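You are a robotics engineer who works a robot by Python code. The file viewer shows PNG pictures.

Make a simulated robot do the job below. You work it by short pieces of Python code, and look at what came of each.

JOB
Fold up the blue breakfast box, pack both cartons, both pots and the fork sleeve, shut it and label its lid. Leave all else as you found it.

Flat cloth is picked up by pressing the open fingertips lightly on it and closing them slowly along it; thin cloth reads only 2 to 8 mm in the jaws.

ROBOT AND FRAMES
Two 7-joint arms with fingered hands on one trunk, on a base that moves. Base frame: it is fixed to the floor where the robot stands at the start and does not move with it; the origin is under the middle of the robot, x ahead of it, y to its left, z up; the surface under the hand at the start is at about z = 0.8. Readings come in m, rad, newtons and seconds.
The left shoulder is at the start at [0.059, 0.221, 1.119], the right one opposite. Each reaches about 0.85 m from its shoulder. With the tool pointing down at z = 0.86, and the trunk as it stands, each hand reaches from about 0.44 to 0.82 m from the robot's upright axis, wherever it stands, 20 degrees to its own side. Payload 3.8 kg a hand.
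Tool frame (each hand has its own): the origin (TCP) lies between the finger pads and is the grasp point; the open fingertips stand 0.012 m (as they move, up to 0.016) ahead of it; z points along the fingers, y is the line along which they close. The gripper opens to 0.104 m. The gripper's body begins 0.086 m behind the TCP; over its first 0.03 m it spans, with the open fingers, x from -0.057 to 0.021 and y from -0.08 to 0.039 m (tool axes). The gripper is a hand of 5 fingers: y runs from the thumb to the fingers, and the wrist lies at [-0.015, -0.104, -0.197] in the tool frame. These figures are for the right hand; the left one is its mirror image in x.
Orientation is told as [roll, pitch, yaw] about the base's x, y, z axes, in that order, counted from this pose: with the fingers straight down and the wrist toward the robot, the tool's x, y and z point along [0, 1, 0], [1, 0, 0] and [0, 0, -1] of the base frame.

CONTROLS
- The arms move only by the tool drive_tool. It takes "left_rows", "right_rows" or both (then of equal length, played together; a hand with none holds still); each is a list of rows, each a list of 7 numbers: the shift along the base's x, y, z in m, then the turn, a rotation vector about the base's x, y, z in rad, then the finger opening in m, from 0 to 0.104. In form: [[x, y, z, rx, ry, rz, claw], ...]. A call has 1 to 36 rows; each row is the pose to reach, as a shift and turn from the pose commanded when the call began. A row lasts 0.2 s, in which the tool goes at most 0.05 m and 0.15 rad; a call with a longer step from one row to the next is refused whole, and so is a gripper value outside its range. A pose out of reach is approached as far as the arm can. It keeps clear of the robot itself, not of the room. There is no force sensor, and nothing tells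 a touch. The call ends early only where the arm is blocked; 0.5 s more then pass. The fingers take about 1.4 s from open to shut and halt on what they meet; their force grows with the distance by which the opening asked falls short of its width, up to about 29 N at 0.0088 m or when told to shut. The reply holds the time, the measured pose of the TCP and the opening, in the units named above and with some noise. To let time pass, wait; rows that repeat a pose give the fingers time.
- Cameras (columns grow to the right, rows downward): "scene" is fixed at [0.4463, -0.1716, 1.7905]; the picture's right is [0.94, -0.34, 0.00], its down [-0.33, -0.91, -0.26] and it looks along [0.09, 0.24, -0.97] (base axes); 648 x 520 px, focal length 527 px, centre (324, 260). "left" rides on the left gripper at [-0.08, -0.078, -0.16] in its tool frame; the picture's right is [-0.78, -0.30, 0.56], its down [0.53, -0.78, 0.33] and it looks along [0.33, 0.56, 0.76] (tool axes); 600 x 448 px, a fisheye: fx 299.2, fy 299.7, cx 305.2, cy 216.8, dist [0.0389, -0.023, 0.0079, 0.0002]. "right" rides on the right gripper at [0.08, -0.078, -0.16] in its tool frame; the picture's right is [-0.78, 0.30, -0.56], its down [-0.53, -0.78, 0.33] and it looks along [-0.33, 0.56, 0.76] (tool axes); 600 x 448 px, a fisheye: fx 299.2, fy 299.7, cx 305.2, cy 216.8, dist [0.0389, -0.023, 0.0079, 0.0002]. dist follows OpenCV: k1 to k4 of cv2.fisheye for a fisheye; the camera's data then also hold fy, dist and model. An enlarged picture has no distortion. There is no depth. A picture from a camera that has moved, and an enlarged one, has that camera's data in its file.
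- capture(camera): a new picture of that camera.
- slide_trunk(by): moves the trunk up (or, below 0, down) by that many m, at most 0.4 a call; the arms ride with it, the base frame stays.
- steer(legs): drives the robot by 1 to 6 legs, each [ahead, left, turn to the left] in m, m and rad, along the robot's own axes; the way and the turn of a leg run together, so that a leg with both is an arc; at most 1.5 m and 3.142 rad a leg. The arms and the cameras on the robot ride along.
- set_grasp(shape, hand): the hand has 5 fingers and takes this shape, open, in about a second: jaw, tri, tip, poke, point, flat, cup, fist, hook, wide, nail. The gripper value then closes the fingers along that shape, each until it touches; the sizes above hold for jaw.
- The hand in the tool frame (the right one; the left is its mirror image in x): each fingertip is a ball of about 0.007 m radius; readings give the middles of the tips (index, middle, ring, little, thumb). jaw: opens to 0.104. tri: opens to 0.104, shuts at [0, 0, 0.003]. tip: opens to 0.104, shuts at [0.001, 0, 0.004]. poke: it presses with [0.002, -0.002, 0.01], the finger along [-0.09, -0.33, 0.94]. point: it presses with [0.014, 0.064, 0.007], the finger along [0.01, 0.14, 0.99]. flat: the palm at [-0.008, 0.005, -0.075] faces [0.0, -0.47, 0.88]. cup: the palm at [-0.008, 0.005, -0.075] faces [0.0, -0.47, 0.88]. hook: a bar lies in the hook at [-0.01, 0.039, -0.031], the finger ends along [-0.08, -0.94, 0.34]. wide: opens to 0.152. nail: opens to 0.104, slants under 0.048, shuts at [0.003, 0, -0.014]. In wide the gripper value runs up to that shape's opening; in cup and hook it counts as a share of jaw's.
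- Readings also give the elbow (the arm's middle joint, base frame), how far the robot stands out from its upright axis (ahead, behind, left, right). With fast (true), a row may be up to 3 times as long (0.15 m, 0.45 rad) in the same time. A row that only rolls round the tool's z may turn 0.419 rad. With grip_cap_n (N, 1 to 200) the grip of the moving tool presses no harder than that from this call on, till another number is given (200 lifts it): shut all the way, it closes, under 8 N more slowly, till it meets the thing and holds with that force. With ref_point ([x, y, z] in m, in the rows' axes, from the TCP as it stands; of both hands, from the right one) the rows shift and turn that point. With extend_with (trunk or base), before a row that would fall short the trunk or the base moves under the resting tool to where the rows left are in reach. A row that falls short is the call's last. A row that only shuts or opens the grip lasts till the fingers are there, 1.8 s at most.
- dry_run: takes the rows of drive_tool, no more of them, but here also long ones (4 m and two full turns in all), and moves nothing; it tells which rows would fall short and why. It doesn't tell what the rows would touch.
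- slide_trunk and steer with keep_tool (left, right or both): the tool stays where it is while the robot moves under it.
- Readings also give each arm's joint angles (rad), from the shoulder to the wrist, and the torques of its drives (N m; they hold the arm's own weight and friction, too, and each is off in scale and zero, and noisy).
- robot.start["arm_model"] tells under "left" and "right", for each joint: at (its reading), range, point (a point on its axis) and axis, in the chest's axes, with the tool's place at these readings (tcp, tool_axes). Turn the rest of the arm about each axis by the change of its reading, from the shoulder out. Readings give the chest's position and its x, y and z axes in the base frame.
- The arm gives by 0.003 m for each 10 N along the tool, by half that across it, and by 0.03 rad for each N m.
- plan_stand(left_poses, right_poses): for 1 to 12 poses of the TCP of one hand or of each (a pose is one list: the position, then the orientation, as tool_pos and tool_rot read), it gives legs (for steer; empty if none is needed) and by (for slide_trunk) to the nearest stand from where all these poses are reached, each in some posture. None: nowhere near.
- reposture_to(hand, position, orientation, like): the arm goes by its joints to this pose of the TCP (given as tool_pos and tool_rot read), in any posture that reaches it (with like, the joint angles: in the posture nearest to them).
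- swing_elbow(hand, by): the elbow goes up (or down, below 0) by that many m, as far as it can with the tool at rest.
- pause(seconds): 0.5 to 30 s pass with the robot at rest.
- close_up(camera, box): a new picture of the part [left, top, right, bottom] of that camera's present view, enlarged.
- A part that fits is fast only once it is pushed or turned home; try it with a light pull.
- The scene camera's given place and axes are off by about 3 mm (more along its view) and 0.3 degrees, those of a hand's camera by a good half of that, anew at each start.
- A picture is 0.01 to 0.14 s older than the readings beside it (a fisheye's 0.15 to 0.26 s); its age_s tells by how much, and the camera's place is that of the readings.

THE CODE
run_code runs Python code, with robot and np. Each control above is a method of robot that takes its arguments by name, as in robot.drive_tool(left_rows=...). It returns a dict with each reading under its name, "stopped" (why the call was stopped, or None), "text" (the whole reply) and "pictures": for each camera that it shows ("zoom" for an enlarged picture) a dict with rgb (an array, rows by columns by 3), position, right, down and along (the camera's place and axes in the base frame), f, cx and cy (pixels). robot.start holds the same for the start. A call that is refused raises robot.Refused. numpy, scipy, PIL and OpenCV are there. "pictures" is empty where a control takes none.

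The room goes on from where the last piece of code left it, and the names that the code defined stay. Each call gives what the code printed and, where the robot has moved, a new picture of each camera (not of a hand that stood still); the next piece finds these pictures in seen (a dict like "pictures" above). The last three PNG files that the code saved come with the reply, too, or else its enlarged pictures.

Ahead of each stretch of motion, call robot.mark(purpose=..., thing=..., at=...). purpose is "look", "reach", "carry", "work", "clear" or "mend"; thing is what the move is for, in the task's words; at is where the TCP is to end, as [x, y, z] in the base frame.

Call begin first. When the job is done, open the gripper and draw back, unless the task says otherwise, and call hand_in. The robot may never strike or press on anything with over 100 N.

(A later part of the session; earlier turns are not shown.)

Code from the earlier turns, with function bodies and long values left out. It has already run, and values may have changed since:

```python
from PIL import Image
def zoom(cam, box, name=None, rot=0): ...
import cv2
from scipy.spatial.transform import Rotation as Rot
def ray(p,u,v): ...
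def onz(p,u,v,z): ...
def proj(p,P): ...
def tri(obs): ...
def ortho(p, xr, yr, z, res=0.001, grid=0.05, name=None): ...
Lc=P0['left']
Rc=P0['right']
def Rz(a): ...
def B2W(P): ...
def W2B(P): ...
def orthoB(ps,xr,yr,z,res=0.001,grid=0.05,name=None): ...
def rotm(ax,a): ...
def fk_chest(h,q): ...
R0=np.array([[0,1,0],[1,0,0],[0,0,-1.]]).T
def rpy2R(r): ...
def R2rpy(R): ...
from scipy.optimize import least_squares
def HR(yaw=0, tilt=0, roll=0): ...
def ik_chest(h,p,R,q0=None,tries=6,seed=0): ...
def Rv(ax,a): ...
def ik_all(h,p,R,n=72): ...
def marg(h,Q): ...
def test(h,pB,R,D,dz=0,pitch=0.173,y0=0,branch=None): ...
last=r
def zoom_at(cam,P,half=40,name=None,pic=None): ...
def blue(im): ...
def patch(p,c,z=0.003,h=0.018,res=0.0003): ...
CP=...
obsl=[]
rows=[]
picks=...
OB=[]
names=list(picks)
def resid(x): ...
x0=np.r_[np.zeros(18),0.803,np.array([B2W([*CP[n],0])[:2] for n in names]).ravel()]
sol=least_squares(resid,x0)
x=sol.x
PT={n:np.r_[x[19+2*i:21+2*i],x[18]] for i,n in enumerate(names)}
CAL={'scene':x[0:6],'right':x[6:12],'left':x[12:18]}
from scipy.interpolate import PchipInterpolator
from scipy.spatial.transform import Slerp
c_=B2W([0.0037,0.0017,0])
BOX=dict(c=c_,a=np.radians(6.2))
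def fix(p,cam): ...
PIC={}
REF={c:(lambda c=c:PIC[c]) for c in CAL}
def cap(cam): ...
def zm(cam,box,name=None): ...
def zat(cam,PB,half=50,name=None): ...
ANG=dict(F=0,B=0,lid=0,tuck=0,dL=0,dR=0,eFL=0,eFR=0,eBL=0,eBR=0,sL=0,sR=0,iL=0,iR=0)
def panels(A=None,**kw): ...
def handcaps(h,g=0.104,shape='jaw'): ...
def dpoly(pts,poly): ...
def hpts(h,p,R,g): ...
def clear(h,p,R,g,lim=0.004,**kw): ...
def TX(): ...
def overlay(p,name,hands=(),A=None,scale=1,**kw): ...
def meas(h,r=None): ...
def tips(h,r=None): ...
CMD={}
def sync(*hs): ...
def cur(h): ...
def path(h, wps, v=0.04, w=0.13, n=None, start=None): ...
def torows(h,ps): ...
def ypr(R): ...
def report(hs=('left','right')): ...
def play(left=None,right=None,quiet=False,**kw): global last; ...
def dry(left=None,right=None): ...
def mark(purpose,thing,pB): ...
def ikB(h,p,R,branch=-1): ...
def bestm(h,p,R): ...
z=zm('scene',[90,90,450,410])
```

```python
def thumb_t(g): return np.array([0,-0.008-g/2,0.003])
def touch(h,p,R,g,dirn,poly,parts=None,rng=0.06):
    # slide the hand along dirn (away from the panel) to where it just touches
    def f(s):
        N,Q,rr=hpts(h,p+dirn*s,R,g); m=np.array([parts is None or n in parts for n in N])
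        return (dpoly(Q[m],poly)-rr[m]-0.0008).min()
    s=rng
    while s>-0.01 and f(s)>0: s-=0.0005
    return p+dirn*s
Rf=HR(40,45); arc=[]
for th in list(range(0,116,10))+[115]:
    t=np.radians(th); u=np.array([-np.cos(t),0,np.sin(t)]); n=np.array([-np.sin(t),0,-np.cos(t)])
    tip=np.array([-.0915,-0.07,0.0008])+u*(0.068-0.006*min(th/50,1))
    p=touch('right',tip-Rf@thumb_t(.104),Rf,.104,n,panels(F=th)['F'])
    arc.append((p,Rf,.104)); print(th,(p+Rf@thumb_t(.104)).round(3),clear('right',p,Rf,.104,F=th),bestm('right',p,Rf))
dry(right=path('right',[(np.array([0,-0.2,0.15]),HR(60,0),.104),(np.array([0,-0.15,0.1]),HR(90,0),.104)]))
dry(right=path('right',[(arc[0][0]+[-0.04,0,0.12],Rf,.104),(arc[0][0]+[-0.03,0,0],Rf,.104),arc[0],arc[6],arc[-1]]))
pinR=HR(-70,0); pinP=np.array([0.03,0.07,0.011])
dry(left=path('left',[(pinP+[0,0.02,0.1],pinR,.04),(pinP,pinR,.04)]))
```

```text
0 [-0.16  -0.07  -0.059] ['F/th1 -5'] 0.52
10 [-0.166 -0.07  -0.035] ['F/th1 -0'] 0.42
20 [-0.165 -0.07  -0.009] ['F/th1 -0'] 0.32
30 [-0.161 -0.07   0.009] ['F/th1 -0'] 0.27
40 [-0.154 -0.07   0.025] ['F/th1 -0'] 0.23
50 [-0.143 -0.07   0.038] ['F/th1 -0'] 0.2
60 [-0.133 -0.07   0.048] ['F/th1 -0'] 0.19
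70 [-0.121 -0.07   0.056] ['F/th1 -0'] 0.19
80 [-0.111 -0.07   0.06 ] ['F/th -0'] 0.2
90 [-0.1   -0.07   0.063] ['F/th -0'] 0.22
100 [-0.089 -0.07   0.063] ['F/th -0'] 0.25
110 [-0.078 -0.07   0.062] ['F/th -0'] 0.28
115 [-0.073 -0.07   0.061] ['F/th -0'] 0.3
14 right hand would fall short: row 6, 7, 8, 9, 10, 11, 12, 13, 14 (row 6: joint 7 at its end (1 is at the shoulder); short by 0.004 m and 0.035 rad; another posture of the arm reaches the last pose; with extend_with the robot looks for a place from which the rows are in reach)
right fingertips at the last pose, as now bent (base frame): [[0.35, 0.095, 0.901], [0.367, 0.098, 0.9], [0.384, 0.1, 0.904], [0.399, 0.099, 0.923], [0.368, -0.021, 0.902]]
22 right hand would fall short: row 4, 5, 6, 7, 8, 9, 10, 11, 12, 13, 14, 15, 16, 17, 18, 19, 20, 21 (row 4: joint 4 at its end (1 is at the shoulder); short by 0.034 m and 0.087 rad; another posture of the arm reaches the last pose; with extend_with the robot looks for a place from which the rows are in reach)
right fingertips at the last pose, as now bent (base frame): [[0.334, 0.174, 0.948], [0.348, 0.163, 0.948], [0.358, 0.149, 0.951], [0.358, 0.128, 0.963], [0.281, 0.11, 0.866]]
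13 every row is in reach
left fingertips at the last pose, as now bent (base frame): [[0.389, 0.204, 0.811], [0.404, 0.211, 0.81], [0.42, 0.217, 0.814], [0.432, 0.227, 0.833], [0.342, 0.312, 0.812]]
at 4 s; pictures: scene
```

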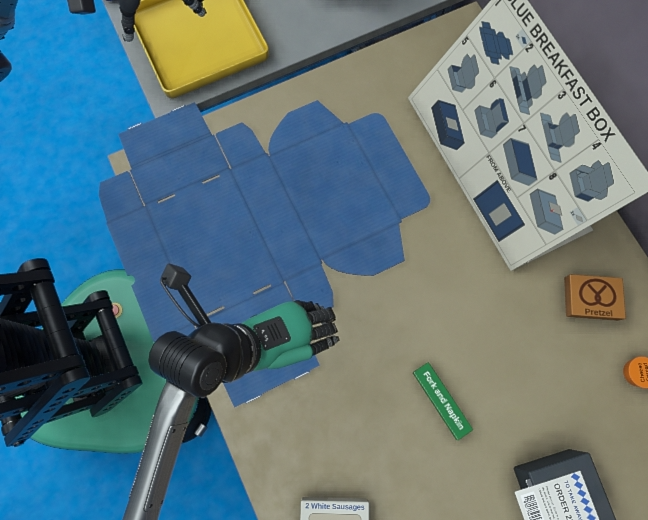

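```python
def fkB(h,q):
    C=np.array(last['chest axes']).T; c=np.array(last['chest position']); p,R,pts,_=fk_chest(h,q)
    return W2B(c+C@p),Rz(-BOX['a'])@C@R,W2B(c+pts@C.T)
Rf=HR(45,48); gF=0.05; arc=[]
for th in list(range(0,116,10))+[115]:
    t=np.radians(th); u=np.array([-np.cos(t),0,np.sin(t)]); n=np.array([-np.sin(t),0,-np.cos(t)])
    tip=np.array([-.0915,-0.09,0.0008])+u*(0.075-0.010*min(th/60,1))
    p=touch('right',tip-Rf@thumb_t(gF),Rf,gF,n,panels(F=th)['F'],parts=('th','th1'))
    arc.append((p,Rf,gF)); print(th,(p+Rf@thumb_t(gF)).round(3),clear('right',p,Rf,gF,F=th),bestm('right',p,Rf))
preP=np.array([-0.15,-0.16,0.11]); preR=HR(55,35)
Q=ikB('right',preP,preR); q0=np.array(last['right_joint angles']); print(Q.round(2)[::2],marg('right',Q).round(2)[::2])
for q in Q[::3]:
    print(q.round(2),'elbow',fkB('right',q)[2][3].round(2))
    print('   ',[(fkB('right',q0+(q-q0)*s)[0].round(2).tolist()) for s in(.2,.4,.6,.8)])
```

```text
0 [-0.166 -0.09  -0.028] ['F/th1 -0'] 0.49
10 [-0.168 -0.09  -0.009] ['F/th1 -0'] 0.42
20 [-0.166 -0.09   0.007] ['F/th1 -0'] 0.36
30 [-0.161 -0.09   0.021] ['F/th1 -0'] 0.32
40 [-0.153 -0.09   0.034] ['F/th1 -0'] 0.29
50 [-0.143 -0.09   0.044] ['F/th1 -0'] 0.27
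60 [-0.131 -0.09   0.053] ['F/th1 -0'] 0.26
70 [-0.122 -0.09   0.059] ['F/th -0'] 0.26
80 [-0.111 -0.09   0.063] ['F/th -0'] 0.27
90 [-0.1   -0.09   0.066] ['F/th -0'] 0.28
100 [-0.089 -0.09   0.066] ['F/th -0'] 0.31
110 [-0.077 -0.09   0.065] ['F/th -0'] 0.34
115 [-0.072 -0.09   0.063] ['F/th -0'] 0.36
[[-1.1   1.19  0.44  2.39  2.6  -0.29 -1.83]
 [-0.96  1.04  0.35  2.39  2.2  -0.39 -1.49]
 [-0.86  0.88  0.32  2.39  1.96 -0.53 -1.32]
 [-0.79  0.72  0.31  2.39  1.81 -0.67 -1.24]
 [-0.72  0.56  0.31  2.39  1.7  -0.83 -1.2 ]
 [-0.66  0.4   0.33  2.39  1.6  -0.98 -1.18]
 [-0.6   0.24  0.36  2.39  1.52 -1.13 -1.18]
 [-0.54  0.08  0.39  2.39  1.44 -1.29 -1.2 ]
 [ 0.93  1.71 -1.71  2.39 -2.47 -0.31 -2.92]] [0.05 0.12 0.12 0.12 0.12 0.12 0.12 0.12 0.09]
[-1.1   1.19  0.44  2.39  2.6  -0.29 -1.83] elbow [-0.5  -0.5   0.35]
    [[-0.08, -0.09, 0.25], [-0.08, -0.09, 0.38], [0.02, -0.2, 0.34], [-0.01, -0.23, 0.16]]
[-0.9   0.96  0.33  2.39  2.06 -0.46 -1.39] elbow [-0.54 -0.46  0.3 ]
    [[-0.06, -0.07, 0.25], [-0.06, -0.07, 0.38], [0.02, -0.17, 0.34], [-0.0, -0.22, 0.17]]
[-0.79  0.72  0.31  2.39  1.81 -0.67 -1.24] elbow [-0.57 -0.42  0.25]
    [[-0.05, -0.06, 0.27], [-0.05, -0.06, 0.4], [0.04, -0.17, 0.35], [0.01, -0.22, 0.17]]
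[-0.69  0.48  0.32  2.39  1.65 -0.9  -1.19] elbow [-0.58 -0.36  0.21]
    [[-0.04, -0.04, 0.29], [-0.03, -0.06, 0.43], [0.06, -0.19, 0.37], [0.02, -0.22, 0.17]]
[-0.6   0.24  0.36  2.39  1.52 -1.13 -1.18] elbow [-0.58 -0.3   0.17]
    [[-0.04, -0.03, 0.31], [-0.02, -0.06, 0.46], [0.08, -0.21, 0.38], [0.03, -0.23, 0.17]]
[-0.27  1.84 -0.59  2.39 -2.01 -0.49  3.  ] elbow [-0.38 -0.51  0.46]
    [[0.06, -0.21, 0.2], [0.05, -0.21, 0.18], [0.01, -0.23, 0.15], [-0.06, -0.21, 0.11]]
at 4 s; pictures: none, as the robot has not moved
```

```python
best=[]
for pp in([-0.14,-0.13,0.08],[-0.13,-0.13,0.11],[-0.1,-0.15,0.13]):
  for o in((45,40),(50,25),(55,10),(60,35)):
    R=HR(*o)
    for q in ikB('right',np.array(pp),R):
        if marg('right',q)<0.12 or not(-1<q[4]+q[6]<2): continue
        tr=np.array([fkB('right',q0+(q-q0)*s)[0] for s in np.linspace(0,1,12)])
        best.append((np.linalg.norm(np.diff(tr,axis=0),axis=1).sum().round(3),pp,o,q.round(2),tr[:,2].min().round(2),fkB('right',q)[2][3].round(2)))
best.sort(key=lambda b:b[0])
seenk=set()
for b in best:
    k=(tuple(b[1]),b[2])
    if k not in seenk: seenk.add(k); print(b)
for a in (arc[0],arc[6],arc[-1]):
    Q=ikB('right',a[0],a[1]); print(Q.round(2)[::3])
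```

```text
(np.float64(0.257), [-0.1, -0.15, 0.13], (45, 40), array([-0.59,  1.84, -0.22,  2.39, -1.56, -0.6 ,  2.68]), np.float64(0.12), array([-0.36, -0.5 ,  0.45]))
(np.float64(0.329), [-0.14, -0.13, 0.08], (45, 40), array([-0.33,  1.48, -0.61,  2.35, -1.75, -0.43,  2.53]), np.float64(0.08), array([-0.42, -0.51,  0.36]))
(np.float64(0.844), [-0.13, -0.13, 0.11], (60, 35), array([-0.65,  1.18,  0.08,  2.33,  2.19, -0.35, -1.42]), np.float64(0.11), array([-0.47, -0.49,  0.31]))
(np.float64(0.846), [-0.1, -0.15, 0.13], (60, 35), array([-0.57,  1.2 ,  0.12,  2.28,  2.22, -0.43, -1.35]), np.float64(0.13), array([-0.46, -0.49,  0.31]))
(np.float64(0.866), [-0.14, -0.13, 0.08], (60, 35), array([-0.63,  1.09, -0.  ,  2.28,  2.16, -0.39, -1.51]), np.float64(0.08), array([-0.49, -0.48,  0.29]))
[[ 1.21  0.92 -2.5   2.02 -1.53 -1.13  2.44]
 [ 0.89  1.08 -2.11  2.02 -1.7  -0.92  2.45]
 [ 0.38  1.14 -1.53  2.02 -1.9  -0.71  2.51]
 [-0.11  1.06 -0.97  2.02 -2.19 -0.53  2.68]
 [-0.59  0.62 -0.31  2.02  2.7  -0.38 -2.49]
 [-0.65  0.39 -0.16  2.02  2.2  -0.52 -2.12]
 [-0.68  0.16 -0.03  2.02  1.91 -0.71 -1.95]]
[[ 1.43  1.14 -2.46  2.25 -1.48 -0.88  2.41]
 [ 0.83  1.28 -1.81  2.25 -1.61 -0.66  2.4 ]
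 [ 0.04  1.23 -0.96  2.25 -1.8  -0.44  2.46]
 [-0.36  1.04 -0.51  2.25 -2.21 -0.23  2.74]
 [-0.58  0.66 -0.2   2.25  2.12 -0.25 -1.79]
 [-0.62  0.41 -0.09  2.25  1.77 -0.46 -1.55]
 [-0.63  0.17  0.    2.25  1.59 -0.69 -1.51]]
[[ 1.6   1.03 -2.5   2.15 -1.38 -0.86  2.53]
 [ 1.18  1.19 -2.02  2.15 -1.5  -0.64  2.49]
 [ 0.51  1.21 -1.29  2.15 -1.64 -0.42  2.49]
 [ 0.02  1.08 -0.73  2.15 -1.93 -0.21  2.64]
 [-0.22  0.88 -0.43  2.15  2.77 -0.09 -2.2 ]
 [-0.33  0.65 -0.25  2.15  1.81 -0.27 -1.38]
 [-0.38  0.41 -0.12  2.15  1.6  -0.49 -1.3 ]
 [-0.4   0.17 -0.02  2.15  1.46 -0.7  -1.32]]
at 4 s; pictures: none, as the robot has not moved
```

```python
preP=np.array([-0.15,-0.13,0.095]); preR=HR(45,42)
Q=ikB('right',preP,preR); Q=Q[(Q[:,4]<0)&(Q[:,6]>0)]; qt=Q[np.argmin(np.abs(Q[:,0]-0.6))]; print(qt.round(2),fkB('right',qt)[2][3].round(2))
low=[]
for s in np.linspace(0,1,21):
    p,R,pts=fkB('right',q0+(qt-q0)*s); N,Qp,rr=hpts('right',p,R,.104); low.append((Qp[:,2]-rr).min())
    if round(s*20)%4==0: print(round(s,2),p.round(2),pts[3].round(2))
print(np.round(low,3))
def after(r):
    global last
    last=r
    for c_,p_ in r['pictures'].items():
        if c_ in CAL: PIC[c_]=p_; PIC[c_]=fix(p_,c_)
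    if r['stopped']: print('STOPPED',r['stopped'])
def repost(h,p,R,like):
    r=robot.reposture_to(hand=h,position=[float(x) for x in B2W(p)],orientation=[float(x) for x in R2rpy(Rz(BOX['a'])@R)],like=[float(x) for x in like]); after(r)
    CMD[h]=[B2W(p),Rz(BOX['a'])@R,CMD[h][2]]; print('t',r['t']); report([h])
if min(low)>0.03:
    mark('reach','blue breakfast box: front wall',arc[0][0])
    repost('right',preP,preR,qt)
```

```text
[ 0.13  1.56 -1.11  2.4  -1.75 -0.54  2.54] [-0.41 -0.51  0.38]
0.0 [ 0.06 -0.25  0.23] [-0.29 -0.47  0.34]
0.2 [ 0.04 -0.17  0.19] [-0.32 -0.48  0.33]
0.4 [ 0.02 -0.14  0.17] [-0.35 -0.49  0.33]
0.6 [-0.02 -0.14  0.13] [-0.38 -0.5   0.34]
0.8 [-0.08 -0.14  0.09] [-0.4  -0.51  0.36]
1.0 [-0.15 -0.13  0.1 ] [-0.41 -0.51  0.38]
[0.22  0.201 0.18  0.16  0.141 0.125 0.111 0.1   0.091 0.084 0.078 0.071 0.068 0.069 0.073 0.07  0.069 0.06  0.048 0.043 0.045]
t 9.6
right p [-0.1502 -0.1303  0.0945] err [-0.2 -0.3 -0.5] ypr [44.9 41.9  0.1] g 0.1037 q [0.222, 1.552, -1.203, 2.393, -1.737, -0.536, 2.534] tq [3.65, 8.43, 4.19, 4.92, -0.31, -1.09, 0.08]
at 10 s; pictures: scene, right
```

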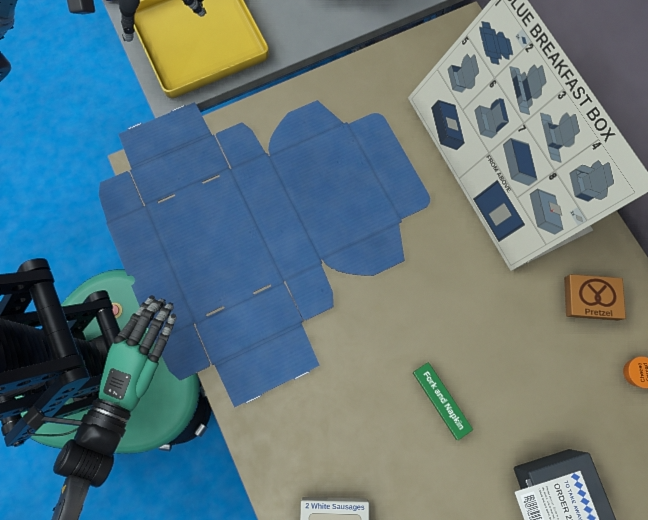

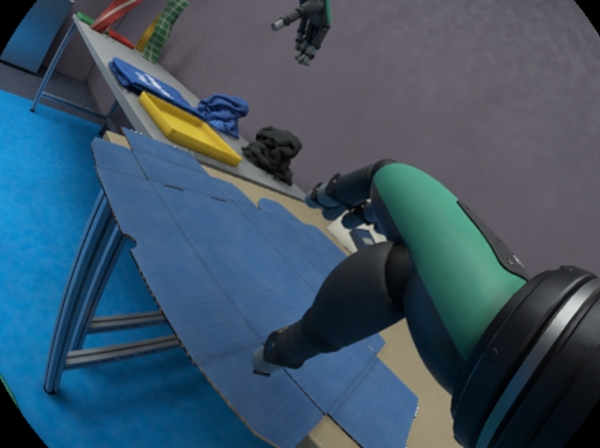

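```python
cap('right'); z=zm('right',[70,100,290,320]); overlay(z,'o1.png',scale=1.5)
z=zm('right',[255,0,355,100]); overlay(z,'o2.png',hands=['left'])
pinR=HR(-70,0); pinP=np.array([0.03,0.07,0.012])
Lp=path('left',[(pinP+[0.01,0.04,0.10],HR(-55,0),.05),(pinP+[0,0,0.02],pinR,.04),(pinP,pinR,.04,0.01)])
a0=arc[0][0]
Rp=path('right',[(a0+[-0.035,-0.01,0.04],HR(45,46),.07),(a0+[-0.022,-0.005,-0.005],Rf,gF,0.02),(a0+[0,0,-0.004],Rf,gF,0.015)],v=0.03)
for x in Rp: print(x[0].round(3),clear('right',*x))
dry(left=Lp,right=Rp+arc)
```

```text
[-0.161 -0.119  0.085] []
[-0.178 -0.1    0.065] []
[-0.187 -0.088  0.045] []
[-0.186 -0.084  0.025] []
[-0.181 -0.083  0.003] []
[-0.174 -0.081 -0.007] []
[-0.161 -0.078 -0.006] []
[-0.152 -0.076 -0.006] ['F/th1 2']
21 every row is in reach
left fingertips at the last pose, as now bent (base frame): [[0.389, 0.204, 0.812], [0.404, 0.211, 0.811], [0.42, 0.217, 0.815], [0.432, 0.227, 0.834], [0.342, 0.312, 0.813]]
right fingertips at the last pose, as now bent (base frame): [[0.318, 0.14, 0.935], [0.332, 0.13, 0.935], [0.344, 0.117, 0.937], [0.346, 0.096, 0.949], [0.273, 0.074, 0.848]]
at 10 s; pictures: scene, o1.png, o2.png
```

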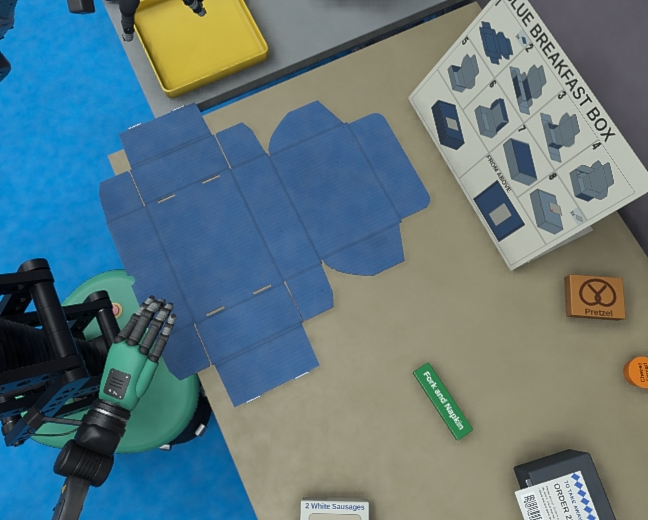

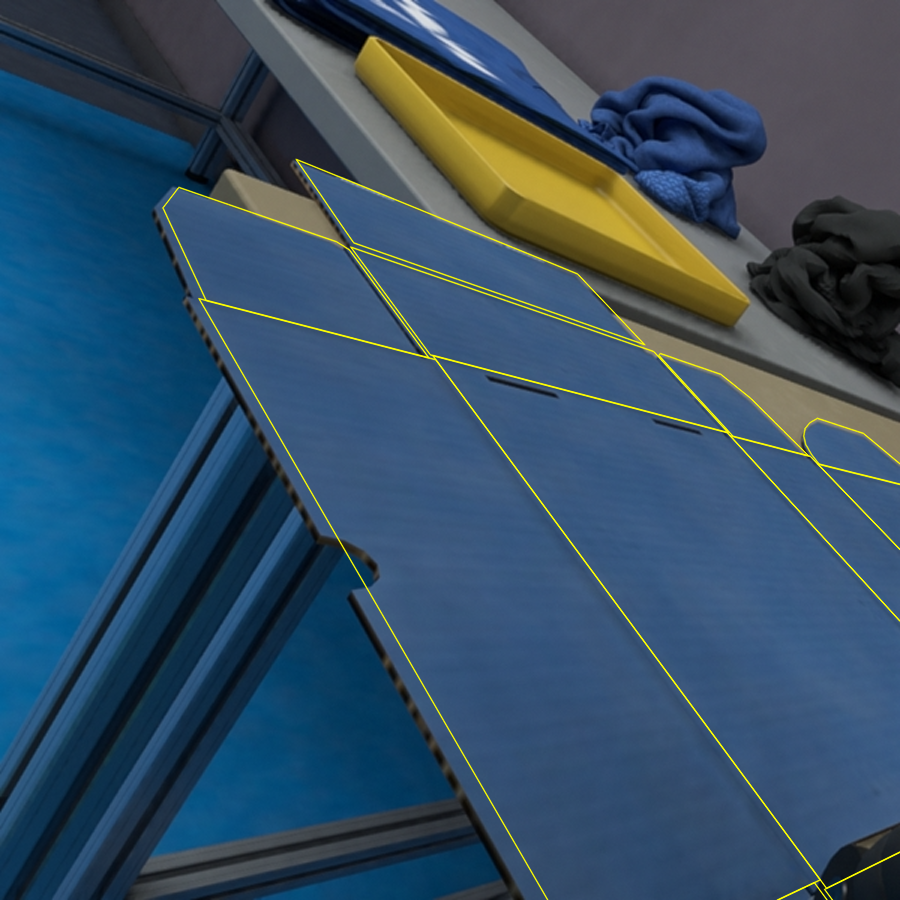

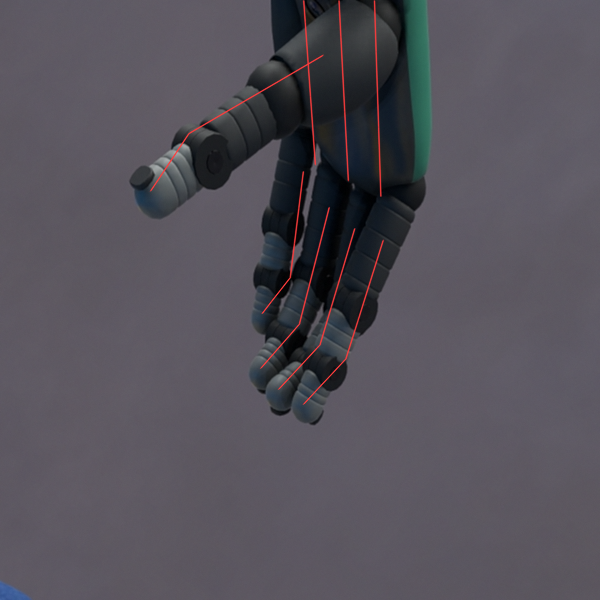

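```python
mark('reach','blue breakfast box: pin the base, thumb under the front wall',pinP)
Rp=path('right',[(a0+[-0.038,-0.01,0.04],HR(45,46),.07),(a0+[-0.026,-0.005,-0.006],Rf,gF,0.02),(a0+[-0.002,0,-0.007],Rf,gF,0.015)],n=len(Lp))
play(left=Lp,right=Rp)
print(last['left_fingertips'],tips('left').round(4)); print(last['right_fingertips'])
```

```text
t 12.6 rows 13
left p [0.0296 0.0704 0.0117] err [-0.4  0.4 -0.3] ypr [-70.   -0.1   0. ] g 0.0388 q [0.501, 0.398, -0.538, 1.59, 0.972, -1.271, -0.735] tq [11.87, 1.44, 4.79, 5.81, 0.46, 0.61, 0.01]
right p [-0.1549 -0.0761 -0.0105] err [-0.4 -0.2 -1.8] ypr [45.4 47.9 -0.2] g 0.0502 q [0.119, 1.1, -1.241, 1.991, -2.047, -0.627, 2.594] tq [3.98, 5.64, 3.66, 5.69, -0.28, -0.98, 0.1]
[[-0.005, 0.0273, 0.0035], [0.0104, 0.0271, 0.0032], [0.0273, 0.028, 0.0005], [0.0433, 0.0297, -0.0119], [0.0, -0.028, 0.0028]] [[0.0343 0.043  0.0082]
 [0.0487 0.0485 0.0085]
 [0.0649 0.0534 0.0112]
 [0.0805 0.0573 0.0236]
 [0.02   0.0967 0.0089]]
[[0.0058, 0.0325, 0.0039], [-0.0105, 0.0322, 0.0039], [-0.0274, 0.0326, -0.0008], [-0.0428, 0.0338, -0.0115], [0.0005, -0.0335, 0.0031]]
at 13 s; pictures: scene, right, left
```

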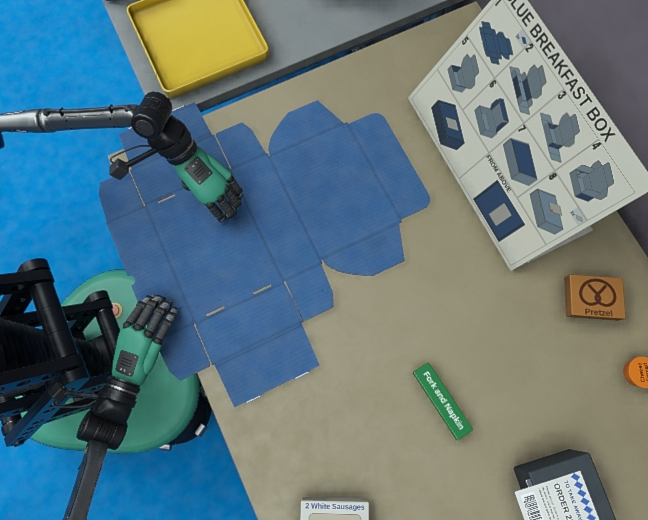

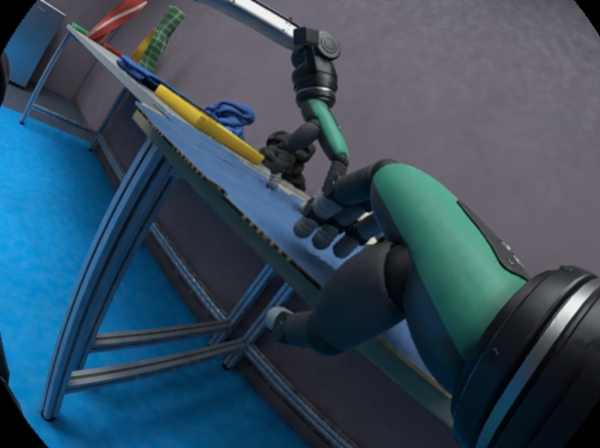

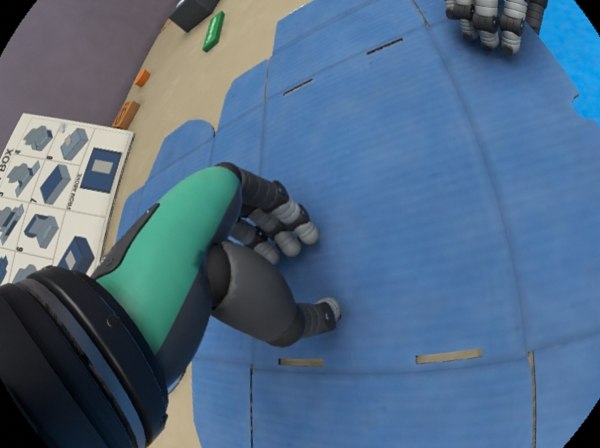

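```python
cap('right');cap('left')
z=zat('right',tips('left')[4],35); overlay(z,'o1.png',hands=['left'])
z=zm('right',[190,190,370,370]); overlay(z,'o2.png',hands=['right'])
z=zm('left',[240,190,380,330],'o3.png')
```

```text
at 13 s; pictures: o1.png, o2.png, o3.png
```

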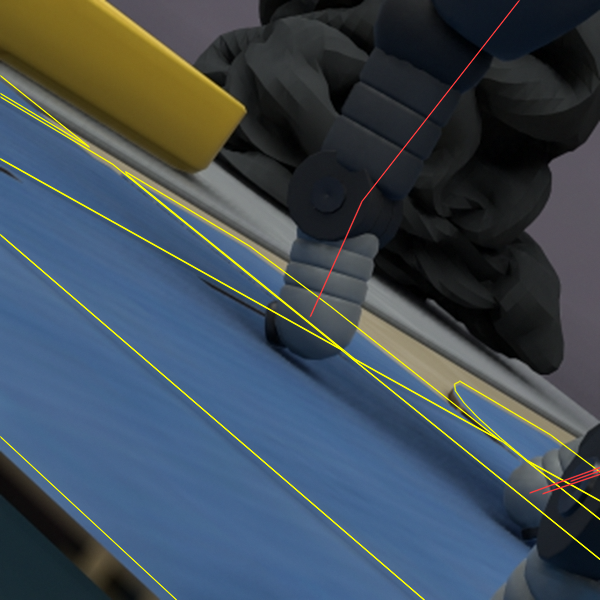

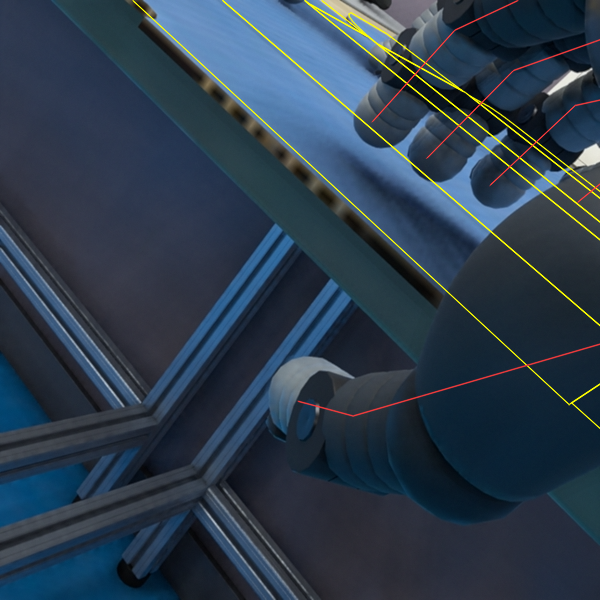

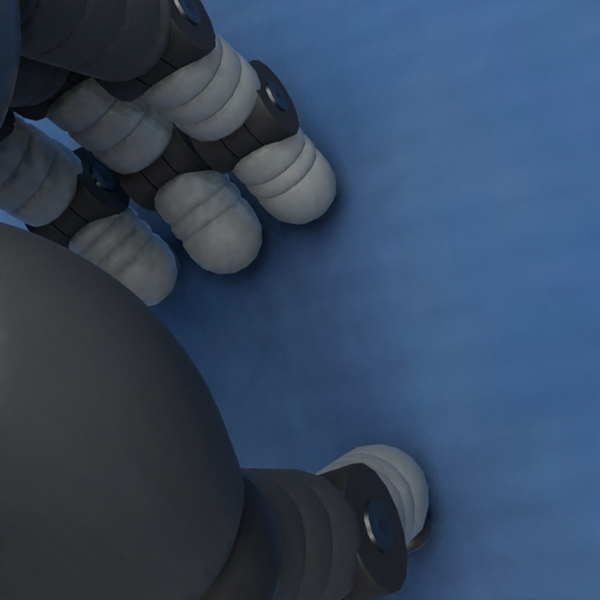

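```python
mark('work','blue breakfast box: pin the base',pinP-[0,0,0.004])
play(left=[(pinP-[0,0,0.002],pinR,.04),(pinP-[0,0,0.004],pinR,.04)])
print(last['left_fingertips'],tips('left').round(4))
```

```text
t 13.2 rows 2
left p [0.0301 0.0704 0.0115] err [0.1 0.4 3.5] ypr [-69.9  -0.    0. ] g 0.0394 q [0.501, 0.396, -0.538, 1.585, 0.972, -1.267, -0.737] tq [10.02, 1.08, 3.61, 3.66, 0.02, 0.56, -0.24]
[[-0.005, 0.0273, 0.0035], [0.0111, 0.0284, 0.0036], [0.0273, 0.028, 0.0005], [0.0433, 0.0297, -0.0119], [-0.0005, -0.0278, 0.0032]] [[0.0348 0.0431 0.008 ]
 [0.0503 0.0476 0.0079]
 [0.0654 0.0535 0.011 ]
 [0.081  0.0574 0.0234]
 [0.0201 0.0964 0.0083]]
at 13 s; pictures: scene
```

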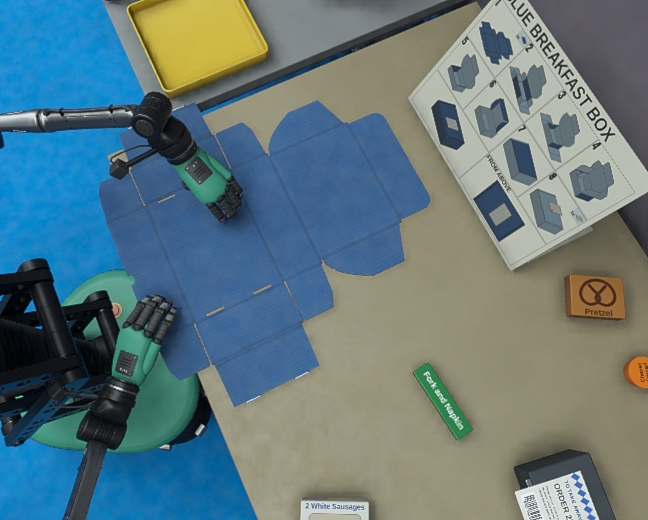

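```python
mark('work','blue breakfast box: fold the front wall',arc[-1][0])
play(right=path('right',arc[1:],v=0.016))
report(['left'])
z=zm('scene',[60,90,360,400]); overlay(z,'o1.png',F=115)
```

```text
t 16.1 rows 12
right p [-0.0586 -0.0764  0.0907] err [-0.9 -0.5  0.9] ypr [45.3 47.9 -0.3] g 0.0477 q [0.281, 1.166, -1.031, 2.15, -1.721, -0.33, 2.512] tq [7.61, 4.45, 6.73, 6.07, -0.32, -1.64, 0.12]
left p [0.032  0.0699 0.0129] err [ 2.  -0.1  4.9] ypr [-70.    0.1   0.3] g 0.0394 q [0.504, 0.396, -0.538, 1.583, 0.972, -1.267, -0.738] tq [7.68, 1.16, 2.43, 3.52, 0.42, -0.18, -0.02]
at 16 s; pictures: scene, right, o1.png
```

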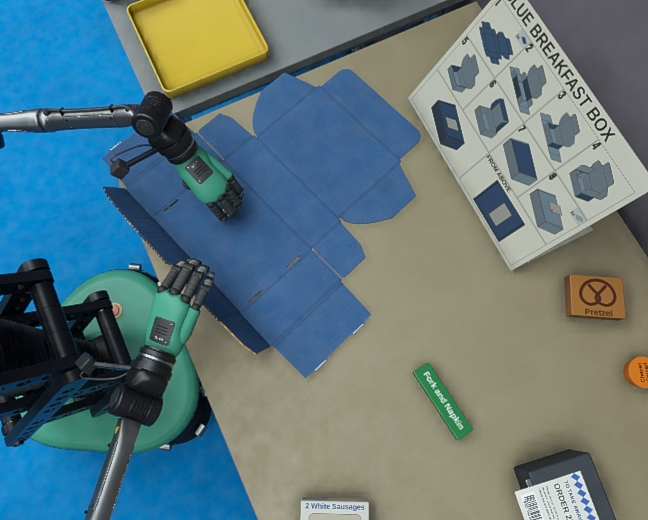

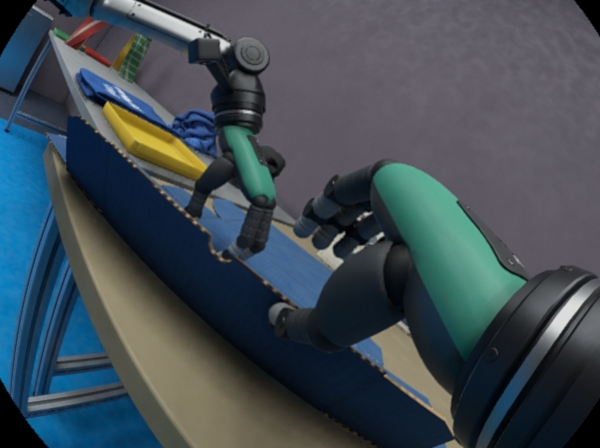

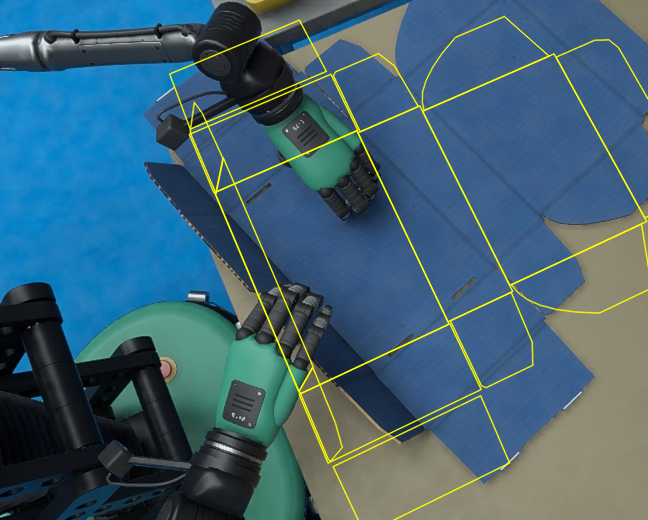

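```python
TAB=dict(c=BOX['c'].copy(),a=BOX['a'])   # the blank's first frame, square to the table
def TX(): return -9
def setbox(x,y,deg):
    BOX['c']=np.array([x,y,TAB['c'][2]]); BOX['a']=np.radians(deg)
def getpar(keys): return np.array([ {'x':BOX['c'][0]*1e3,'y':BOX['c'][1]*1e3,'a':np.degrees(BOX['a'])}.get(k,ANG.get(k)) for k in keys],float)
def setpar(keys,v):
    for k,x in zip(keys,v):
        if k=='x': BOX['c']=np.array([x/1e3,BOX['c'][1],BOX['c'][2]])
        elif k=='y': BOX['c']=np.array([BOX['c'][0],x/1e3,BOX['c'][2]])
        elif k=='a': BOX['a']=np.radians(x)
        else: ANG[k]=float(x)
def fitpts(obs,keys):
    def f(v):
        setpar(keys,v); P=panels(); out=[]
        for p,u,w,k in obs:
            X=P[k[0]][k[1]] if isinstance(k[0],str) else np.array(k); o,d=ray(p,u,w); out+=list(np.cross(d,B2W(X)-o)*1e3)
        return out
    s=least_squares(f,getpar(keys)); setpar(keys,s.x); print(dict(zip(keys,s.x.round(1))),'res mm',np.linalg.norm(s.fun.reshape(-1,3),axis=1).round(1))
FREE={'F':[1],'eFL':[2,3,4],'eFR':[2,3,4],'eBL':[2,3,4],'eBR':[2,3,4],'dL':[1,2,3,4,5,6,7],'dR':[1,2,3,4,5,6,7],'tuck':[0,1,2,3,4,5,6],'iL':[0,1,2],'iR':[0,1,2]}
def esamples(E):
    P=panels(); out=[]
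    for k,idx in E.items():
        poly=P[k]
        for i in idx:
            a,b=poly[i],poly[(i+1)%len(poly)]; n=max(1,int(np.linalg.norm(b-a)/0.008+1e-3))
            for t in (np.arange(n)+.5)/n: out.append(np.r_[a+(b-a)*t,a+(b-a)*t+(b-a)*0.01])
    return np.array(out)
def hidden(p,X):
    o=W2B(p['position']); hid=np.zeros(len(X),bool); D=o-X; L=np.linalg.norm(D,axis=1); D=D/L[:,None]
    for k,poly in panels().items():
        n=np.cross(poly[1]-poly[0],poly[2]-poly[1]); n/=np.linalg.norm(n); den=D@n; t=((poly[0]-X)@n)/np.where(np.abs(den)<1e-6,1e-6,den); H=X+D*t[:,None]; ins=(t>0.004)&(t<L)
        for a,b in zip(poly,np.roll(poly,-1,0)): ins&=np.cross(b-a,H-a)@n>=0
        hid|=ins
    for h in('left','right'):
        N,Q,rr=hpts(h,*meas(h)); pts=fkB(h,last[h+'_joint angles'])[2]; Q=np.vstack([Q,np.linspace(pts[3],pts[5],14)]); rr=np.r_[rr,np.full(14,.035)]
        for q,r_,nm in zip(Q,rr,N+['arm']*14):
            if np.linalg.norm(q-o)<r_+0.03: continue
            t=np.clip(((q-X)*D).sum(1),0,L); hid|=np.linalg.norm(X+D*t[:,None]-q,axis=1)<r_+0.003
    return hid
def fitedges(pics,keys,E=None,rads=(0.008,0.004,0.002)):
    E=E or FREE
    for rad in rads:
        S_=esamples(E); M=[]
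        for p in pics:
            im=cv2.GaussianBlur(p['rgb'].astype(np.float32),(0,0),0.8); hh,ww=im.shape[:2]
            W=B2W(S_[:,:3]); uv=proj(p,W); tn=proj(p,B2W(S_[:,3:]))-uv; nn=np.c_[-tn[:,1],tn[:,0]]; nn/=np.linalg.norm(nn,axis=1)[:,None]+1e-9
            dist=np.linalg.norm(W-p['position'],axis=1); ok=~hidden(p,S_[:,:3])&((W-p['position'])@p['along']>0.03)&(uv>5).all(1)&(uv[:,0]<ww-5)&(uv[:,1]<hh-5)
            I=np.where(ok)[0]
            if not len(I): continue
            ss=np.linspace(-1,1,41)[None]*np.maximum(rad*p['f']/dist[I],2)[:,None]; xy=(uv[I,None]+ss[...,None]*nn[I,None]).astype(np.float32); d=nn[I,None].astype(np.float32)
            g=np.linalg.norm(cv2.remap(im,*np.moveaxis(xy+d,-1,0),cv2.INTER_LINEAR)-cv2.remap(im,*np.moveaxis(xy-d,-1,0),cv2.INTER_LINEAR),axis=-1)
            j=np.argmax(g*(1-0.3*np.linspace(-1,1,41)**2),1); good=g[np.arange(len(I)),j]>8
            M.append((p,I[good],xy[np.arange(len(I)),j][good],nn[I][good],dist[I][good]/p['f']*1e3))
        v0=getpar(keys)
        def f(v):
            setpar(keys,v); W=B2W(esamples(E)[:,:3])
            return np.concatenate([((proj(p,W[I])-xy)*nn).sum(1)*sc for p,I,xy,nn,sc in M]+[(v-v0)*0.03])
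        s=least_squares(f,v0,loss='cauchy',f_scale=rad*200); setpar(keys,s.x)
    print({k:round(float(x),1) for k,x in zip(keys,s.x)},'n',len(s.fun),'med mm',np.median(np.abs(s.fun)).round(2))
cap('scene');cap('left');cap('right')
S1=PIC['scene']; ANG['F']=85
fitpts([(S1,370,315,('iR',2)),(S1,306,377,('iR',1)),(S1,416,197,('dR',7)),(S1,289,73,('dL',7))],['x','y','a'])
z=zm('scene',[80,50,440,390])
fitedges([z,PIC['right'],PIC['left']],['x','y','a','F','eFL','eFR'],rads=(0.015,0.008,0.004,0.002))
overlay(z,'o1.png'); overlay(PIC['right'],'o2.png');overlay(PIC['left'],'o3.png')
print(tips('right').round(3),tips('left').round(3))
```

```text
{'x': np.float64(388.8), 'y': np.float64(195.2), 'a': np.float64(23.1)} res mm [2.9 4.6 4.1 4.4]
{'x': 385.0, 'y': 193.1, 'a': 23.9, 'F': 91.1, 'eFL': -8.3, 'eFR': -0.1} n 387 med mm 0.45
[[-0.098 -0.029  0.112]
 [-0.091 -0.044  0.112]
 [-0.086 -0.06   0.116]
 [-0.085 -0.077  0.124]
 [-0.133 -0.054  0.066]] [[0.009 0.04  0.011]
 [0.025 0.04  0.01 ]
 [0.042 0.039 0.013]
 [0.058 0.038 0.025]
 [0.015 0.093 0.011]]
at 16 s; pictures: o1.png, o2.png, o3.png
```

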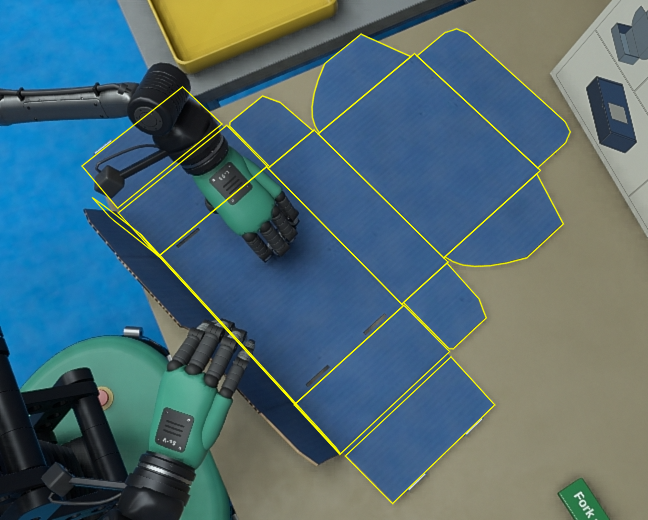

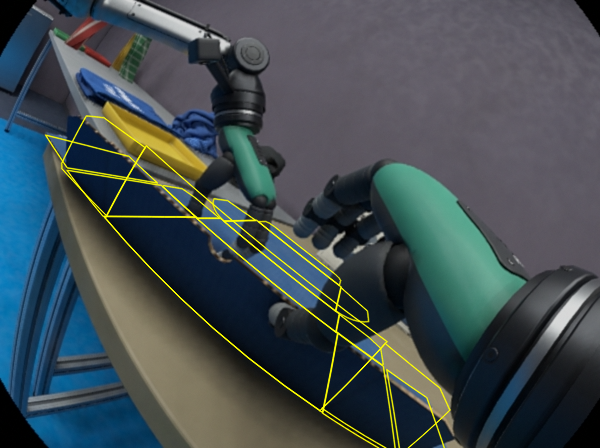

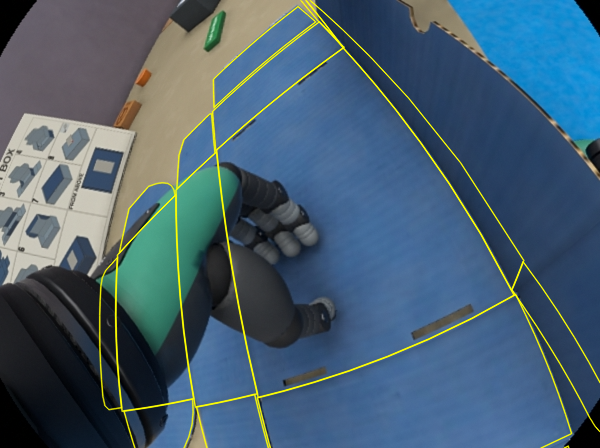

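```python
ANG.update(F=64,eFL=0,eFR=0)
fitedges([z,PIC['right'],PIC['left']],['x','y','a','F','eFL','eFR'])
print(ypr(cur('right')[1]),ypr(cur('left')[1]),cur('left')[0],cur('right')[0])
def wallpose(h,th,y,R,g,r=0.066,w='F',parts=('th','th1'),tipoff=None):
    t=np.radians(th); sx=-1 if w=='F' else 1
    u=np.array([sx*np.cos(t),0,np.sin(t)]); n=np.array([sx*np.sin(t),0,-np.cos(t)])
    tip=np.array([sx*.0915,y,0.0008])+u*r
    return touch(h,tip-R@(thumb_t(g) if tipoff is None else tipoff),R,g,n,panels(**{w:th})[w],parts=parts)
Rf2=HR(30,50)
back=wallpose('right',28,-0.045,Rf2,gF,0.07)
pinR=HR(-80,0); pinP=np.array([0.02,-0.03,0.0055])
Rp=path('right',[(back,Rf2,gF)],v=0.015)
pl=cur('left')
Lp=[pl]*2+path('left',[(pl[0]+[0,-0.005,0.022],pl[1],.05),(pinP+[0,0.01,0.025],pinR,.06),(pinP+[0,0,0.009],pinR,.06,0.015),(pinP,pinR,.06,0.006)],v=0.03)
arc2=[(wallpose('right',th,-0.045,Rf2,gF),Rf2,gF) for th in range(40,131,10)]
def handdist(l,r_):
    N1,Q1,r1=hpts('left',*l[:3]);N2,Q2,r2=hpts('right',*r_[:3]); D=np.linalg.norm(Q1[:,None]-Q2[None],axis=2)-r1[:,None]-r2[None]; i,j=np.unravel_index(np.argmin(D),D.shape); return round(D[i,j],3),N1[i],N2[j]
for th,a in zip(range(40,131,10),arc2): print(th,handdist(Lp[-1],a),clear('left',*Lp[-1],F=th),clear('right',*a,F=th),bestm('right',*a[:2]))
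print(bestm('left',pinP,pinR))
```

```text
{'x': 384.9, 'y': 193.2, 'a': 23.9, 'F': 64.8, 'eFL': -1.6, 'eFR': 1.1} n 467 med mm 0.51
[27.3 48.  -0. ] [-87.7  -0.    0. ] [0.01153229 0.0665106  0.008     ] [-0.11639414 -0.04587492  0.08983343]
40 (np.float64(0.066), 'cam', 'idx1') ['base/idx -8', 'table/idx -6'] ['F/th1 -0'] 0.44
50 (np.float64(0.055), 'cam', 'idx1') ['base/idx -8', 'table/idx -6'] ['F/th -0'] 0.43
60 (np.float64(0.048), 'cam', 'idx1') ['base/idx -8', 'table/idx -6'] ['F/th -0'] 0.42
70 (np.float64(0.041), 'cam', 'idx1') ['base/idx -8', 'table/idx -6'] ['F/th -0'] 0.43
80 (np.float64(0.037), 'cam', 'idx1') ['base/idx -8', 'table/idx -6'] ['F/th -0'] 0.44
90 (np.float64(0.036), 'cam', 'idx1') ['base/idx -8', 'table/idx -6'] ['F/th -0'] 0.46
100 (np.float64(0.037), 'cam', 'idx1') ['base/idx -8', 'table/idx -6'] ['F/th -0'] 0.49
110 (np.float64(0.028), 'palm', 'mid') ['base/idx -8', 'table/idx -6'] ['F/th -0'] 0.53
120 (np.float64(0.017), 'palm', 'mid') ['base/idx -8', 'table/idx -6'] ['F/th -0'] 0.57
130 (np.float64(0.006), 'palm', 'mid') ['base/idx -8', 'table/idx -6'] ['F/th -0'] 0.62
0.86
at 16 s; pictures: none, as the robot has not moved
```

```python
mark('mend','blue breakfast box: pin the base opposite the thumb',pinP)
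play(left=Lp,right=Rp)
print(tips('left').round(4))
def look(keys,E=None,box=[80,50,440,390],show=('scene',),rads=(0.012,0.006,0.003,0.002),cams=('scene','right','left')):
    global ZS
    for c in ('scene','right','left'): cap(c)
    ZS=zm('scene',box); ps={'scene':ZS,'right':PIC['right'],'left':PIC['left']}
    if keys: fitedges([ps[c] for c in cams],keys,E,rads)
    for i,c in enumerate(show): overlay(ps[c],'o%d.png'%i)
ANG['F']=40
look(['x','y','a','F'],show=('scene',))
```

```text
t 18.7 rows 10
left p [ 0.0213 -0.0304  0.0109] err [ 1.3 -0.4  5.4] ypr [-79.7   0.5   0.2] g 0.0587 q [0.691, 0.234, -0.747, 1.372, 0.848, -1.11, -0.476] tq [8.59, -0.56, 2.49, 2.88, 0.05, -0.03, -0.09]
right p [-0.1429 -0.0343  0.0498] err [0.4 1.2 0.8] ypr [29.4 50.   0.5] g 0.0499 q [0.3, 1.141, -1.187, 2.046, -2.028, -0.478, 2.747] tq [5.93, 5.88, 5.37, 5.22, -0.15, -1.13, 0.11]
[[ 0.022  -0.0675  0.007 ]
 [ 0.0389 -0.0647  0.0064]
 [ 0.0538 -0.0623  0.0118]
 [ 0.071  -0.061   0.0233]
 [ 0.015   0.0068  0.0074]]
{'x': 394.3, 'y': 204.4, 'a': 24.4, 'F': 28.3} n 424 med mm 0.46
at 19 s; pictures: scene, right, left, o0.png
```

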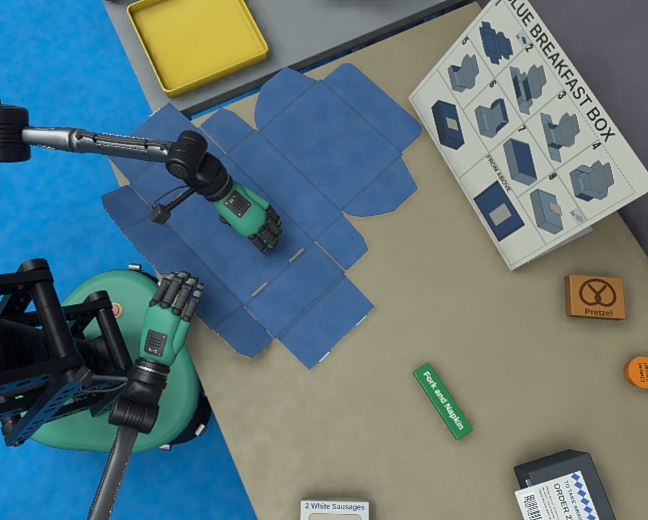

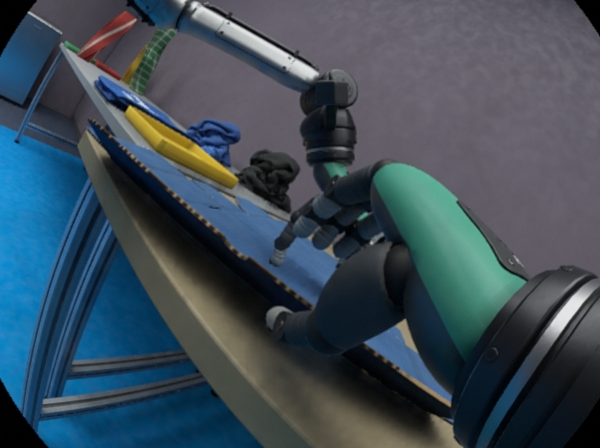

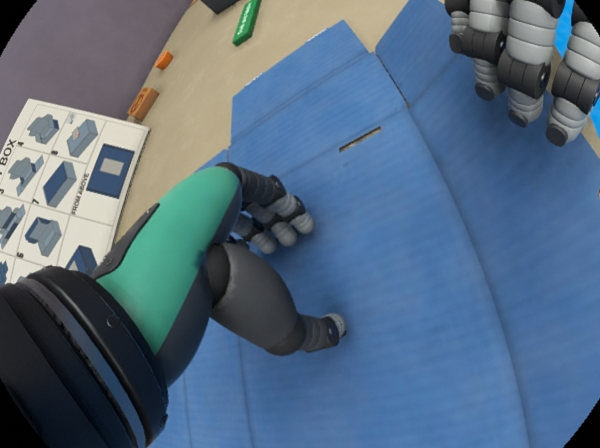

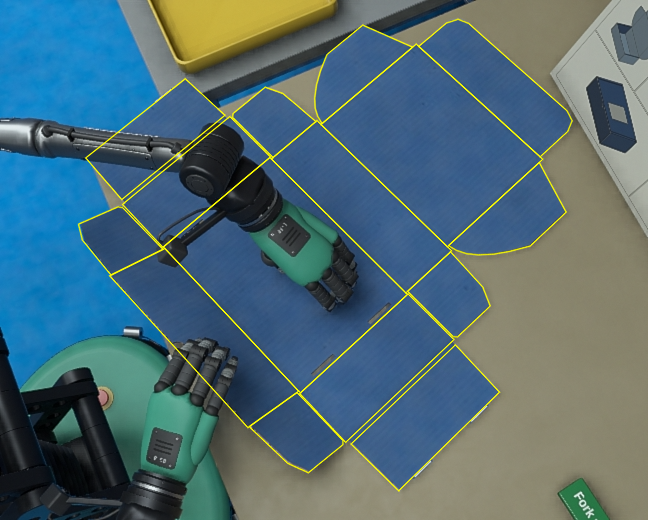

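```python
L_=meas('left'); print(L_[0],tips('right')[4])
for yaw in(20,30,45,60):
  for tilt in(50,62):
    for g in(0.02,0.05):
        R=HR(yaw,tilt); p=wallpose('right',128,-0.055,R,g,0.062); print(yaw,tilt,g,handdist(L_,(p,R,g)),clear('right',p,R,g,F=128),bestm('right',p,R))
print(clear('left',*L_,lim=0.03,F=128))
```

```text
[ 0.00781553 -0.0369347   0.0109    ] [-0.17371155 -0.04960016  0.02300386]
20 50 0.02 (np.float64(0.016), 'palm', 'ring') ['F/th -0'] 0.59
20 50 0.05 (np.float64(-0.001), 'palm', 'mid') ['F/th -0'] 0.58
20 62 0.02 (np.float64(0.023), 'palm', 'mid') ['F/th -0'] 0.59
20 62 0.05 (np.float64(0.012), 'palm', 'mid') ['F/th -0'] 0.61
30 50 0.02 (np.float64(0.012), 'palm', 'ring') ['F/th -0'] 0.67
30 50 0.05 (np.float64(-0.002), 'palm', 'mid') ['F/th -0'] 0.66
30 62 0.02 (np.float64(0.018), 'palm', 'ring') ['F/th -0'] 0.68
30 62 0.05 (np.float64(0.011), 'palm', 'mid') ['F/th -0'] 0.68
45 50 0.02 (np.float64(0.009), 'palm', 'ring') ['F/th -0'] 0.84
45 50 0.05 (np.float64(-0.005), 'palm', 'ring') ['F/th -0'] 0.82
45 62 0.02 (np.float64(0.014), 'palm', 'ring') ['F/th -0'] 0.71
45 62 0.05 (np.float64(0.008), 'palm', 'ring') ['F/th -0'] 0.7
60 50 0.02 (np.float64(0.003), 'palm', 'lit') ['F/th -0'] 0.83
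60 50 0.05 (np.float64(-0.006), 'palm', 'ring') ['F/th -0'] 0.82
60 62 0.02 (np.float64(0.009), 'palm', 'lit') ['F/th -0'] 0.7
60 62 0.05 (np.float64(0.006), 'palm', 'ring') ['F/th -0'] 0.7
['base/th -2', 'F/th1 28', 'table/th -0']
at 19 s; pictures: none, as the robot has not moved
```

```python
arc2=[]
for th in [30,40,50,60,70,80,90,100,110,120,128]:
    s=np.clip((th-30)/80,0,1); R=HR(28-4*s,50+8*s); g=0.05-0.028*s
    p=wallpose('right',th,-0.05,R,g,0.071-0.004*s); arc2.append((p,R,g))
    N,Q,rr=hpts('right',p,R,g); m=np.array([not n.startswith('th') for n in N])
    print(th,handdist(L_,(p,R,g)),round((dpoly(Q[m],panels(F=th)['F'])-rr[m]).min(),3),clear('right',p,R,g,F=th))
mark('work','blue breakfast box: fold the front wall',arc2[-1][0])
play(right=path('right',arc2,v=0.016)); report(['left'])
ANG['F']=125
look(['x','y','a','F','eFL','eFR'],show=('right',))
```

```text
30 (np.float64(0.073), 'cam', 'idx1') 0.041 ['F/th1 -0']
40 (np.float64(0.064), 'cam', 'idx1') 0.041 ['F/th -0']
50 (np.float64(0.059), 'cam', 'idx1') 0.036 ['F/th -0']
60 (np.float64(0.054), 'cam', 'idx1') 0.031 ['F/th -0']
70 (np.float64(0.051), 'cam', 'idx1') 0.026 ['F/th -0']
80 (np.float64(0.05), 'cam', 'idx1') 0.021 ['F/th -0']
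90 (np.float64(0.05), 'cam', 'idx1') 0.017 ['F/th -0']
100 (np.float64(0.043), 'palm', 'ring') 0.014 ['F/th -0']
110 (np.float64(0.034), 'palm', 'ring') 0.012 ['F/th -0']
120 (np.float64(0.023), 'palm', 'ring') 0.015 ['F/th -0']
128 (np.float64(0.014), 'palm', 'ring') 0.017 ['F/th -0']
t 20.9 rows 9
right p [-0.0502 -0.0475  0.0756] err [-0.1 -0.5 -0.9] ypr [24.2 57.9 -0.2] g 0.0213 q [0.456, 0.895, -1.143, 1.82, -1.998, -0.469, 2.77] tq [8.38, 4.49, 6.25, 5.22, -0.12, -1.05, 0.1]
left p [ 0.0075 -0.038   0.0105] err [ 0.9 -1.5  5. ] ypr [-80.2   0.1   0.2] g 0.0526 q [0.696, 0.23, -0.75, 1.368, 0.846, -1.117, -0.471] tq [9.61, 0.31, 3.17, 2.59, -0.29, -0.25, -0.21]
{'x': 396.5, 'y': 204.4, 'a': 24.7, 'F': 116.2, 'eFL': 0.5, 'eFR': 0.5} n 251 med mm 0.32
at 21 s; pictures: scene, right, left, o0.png
```

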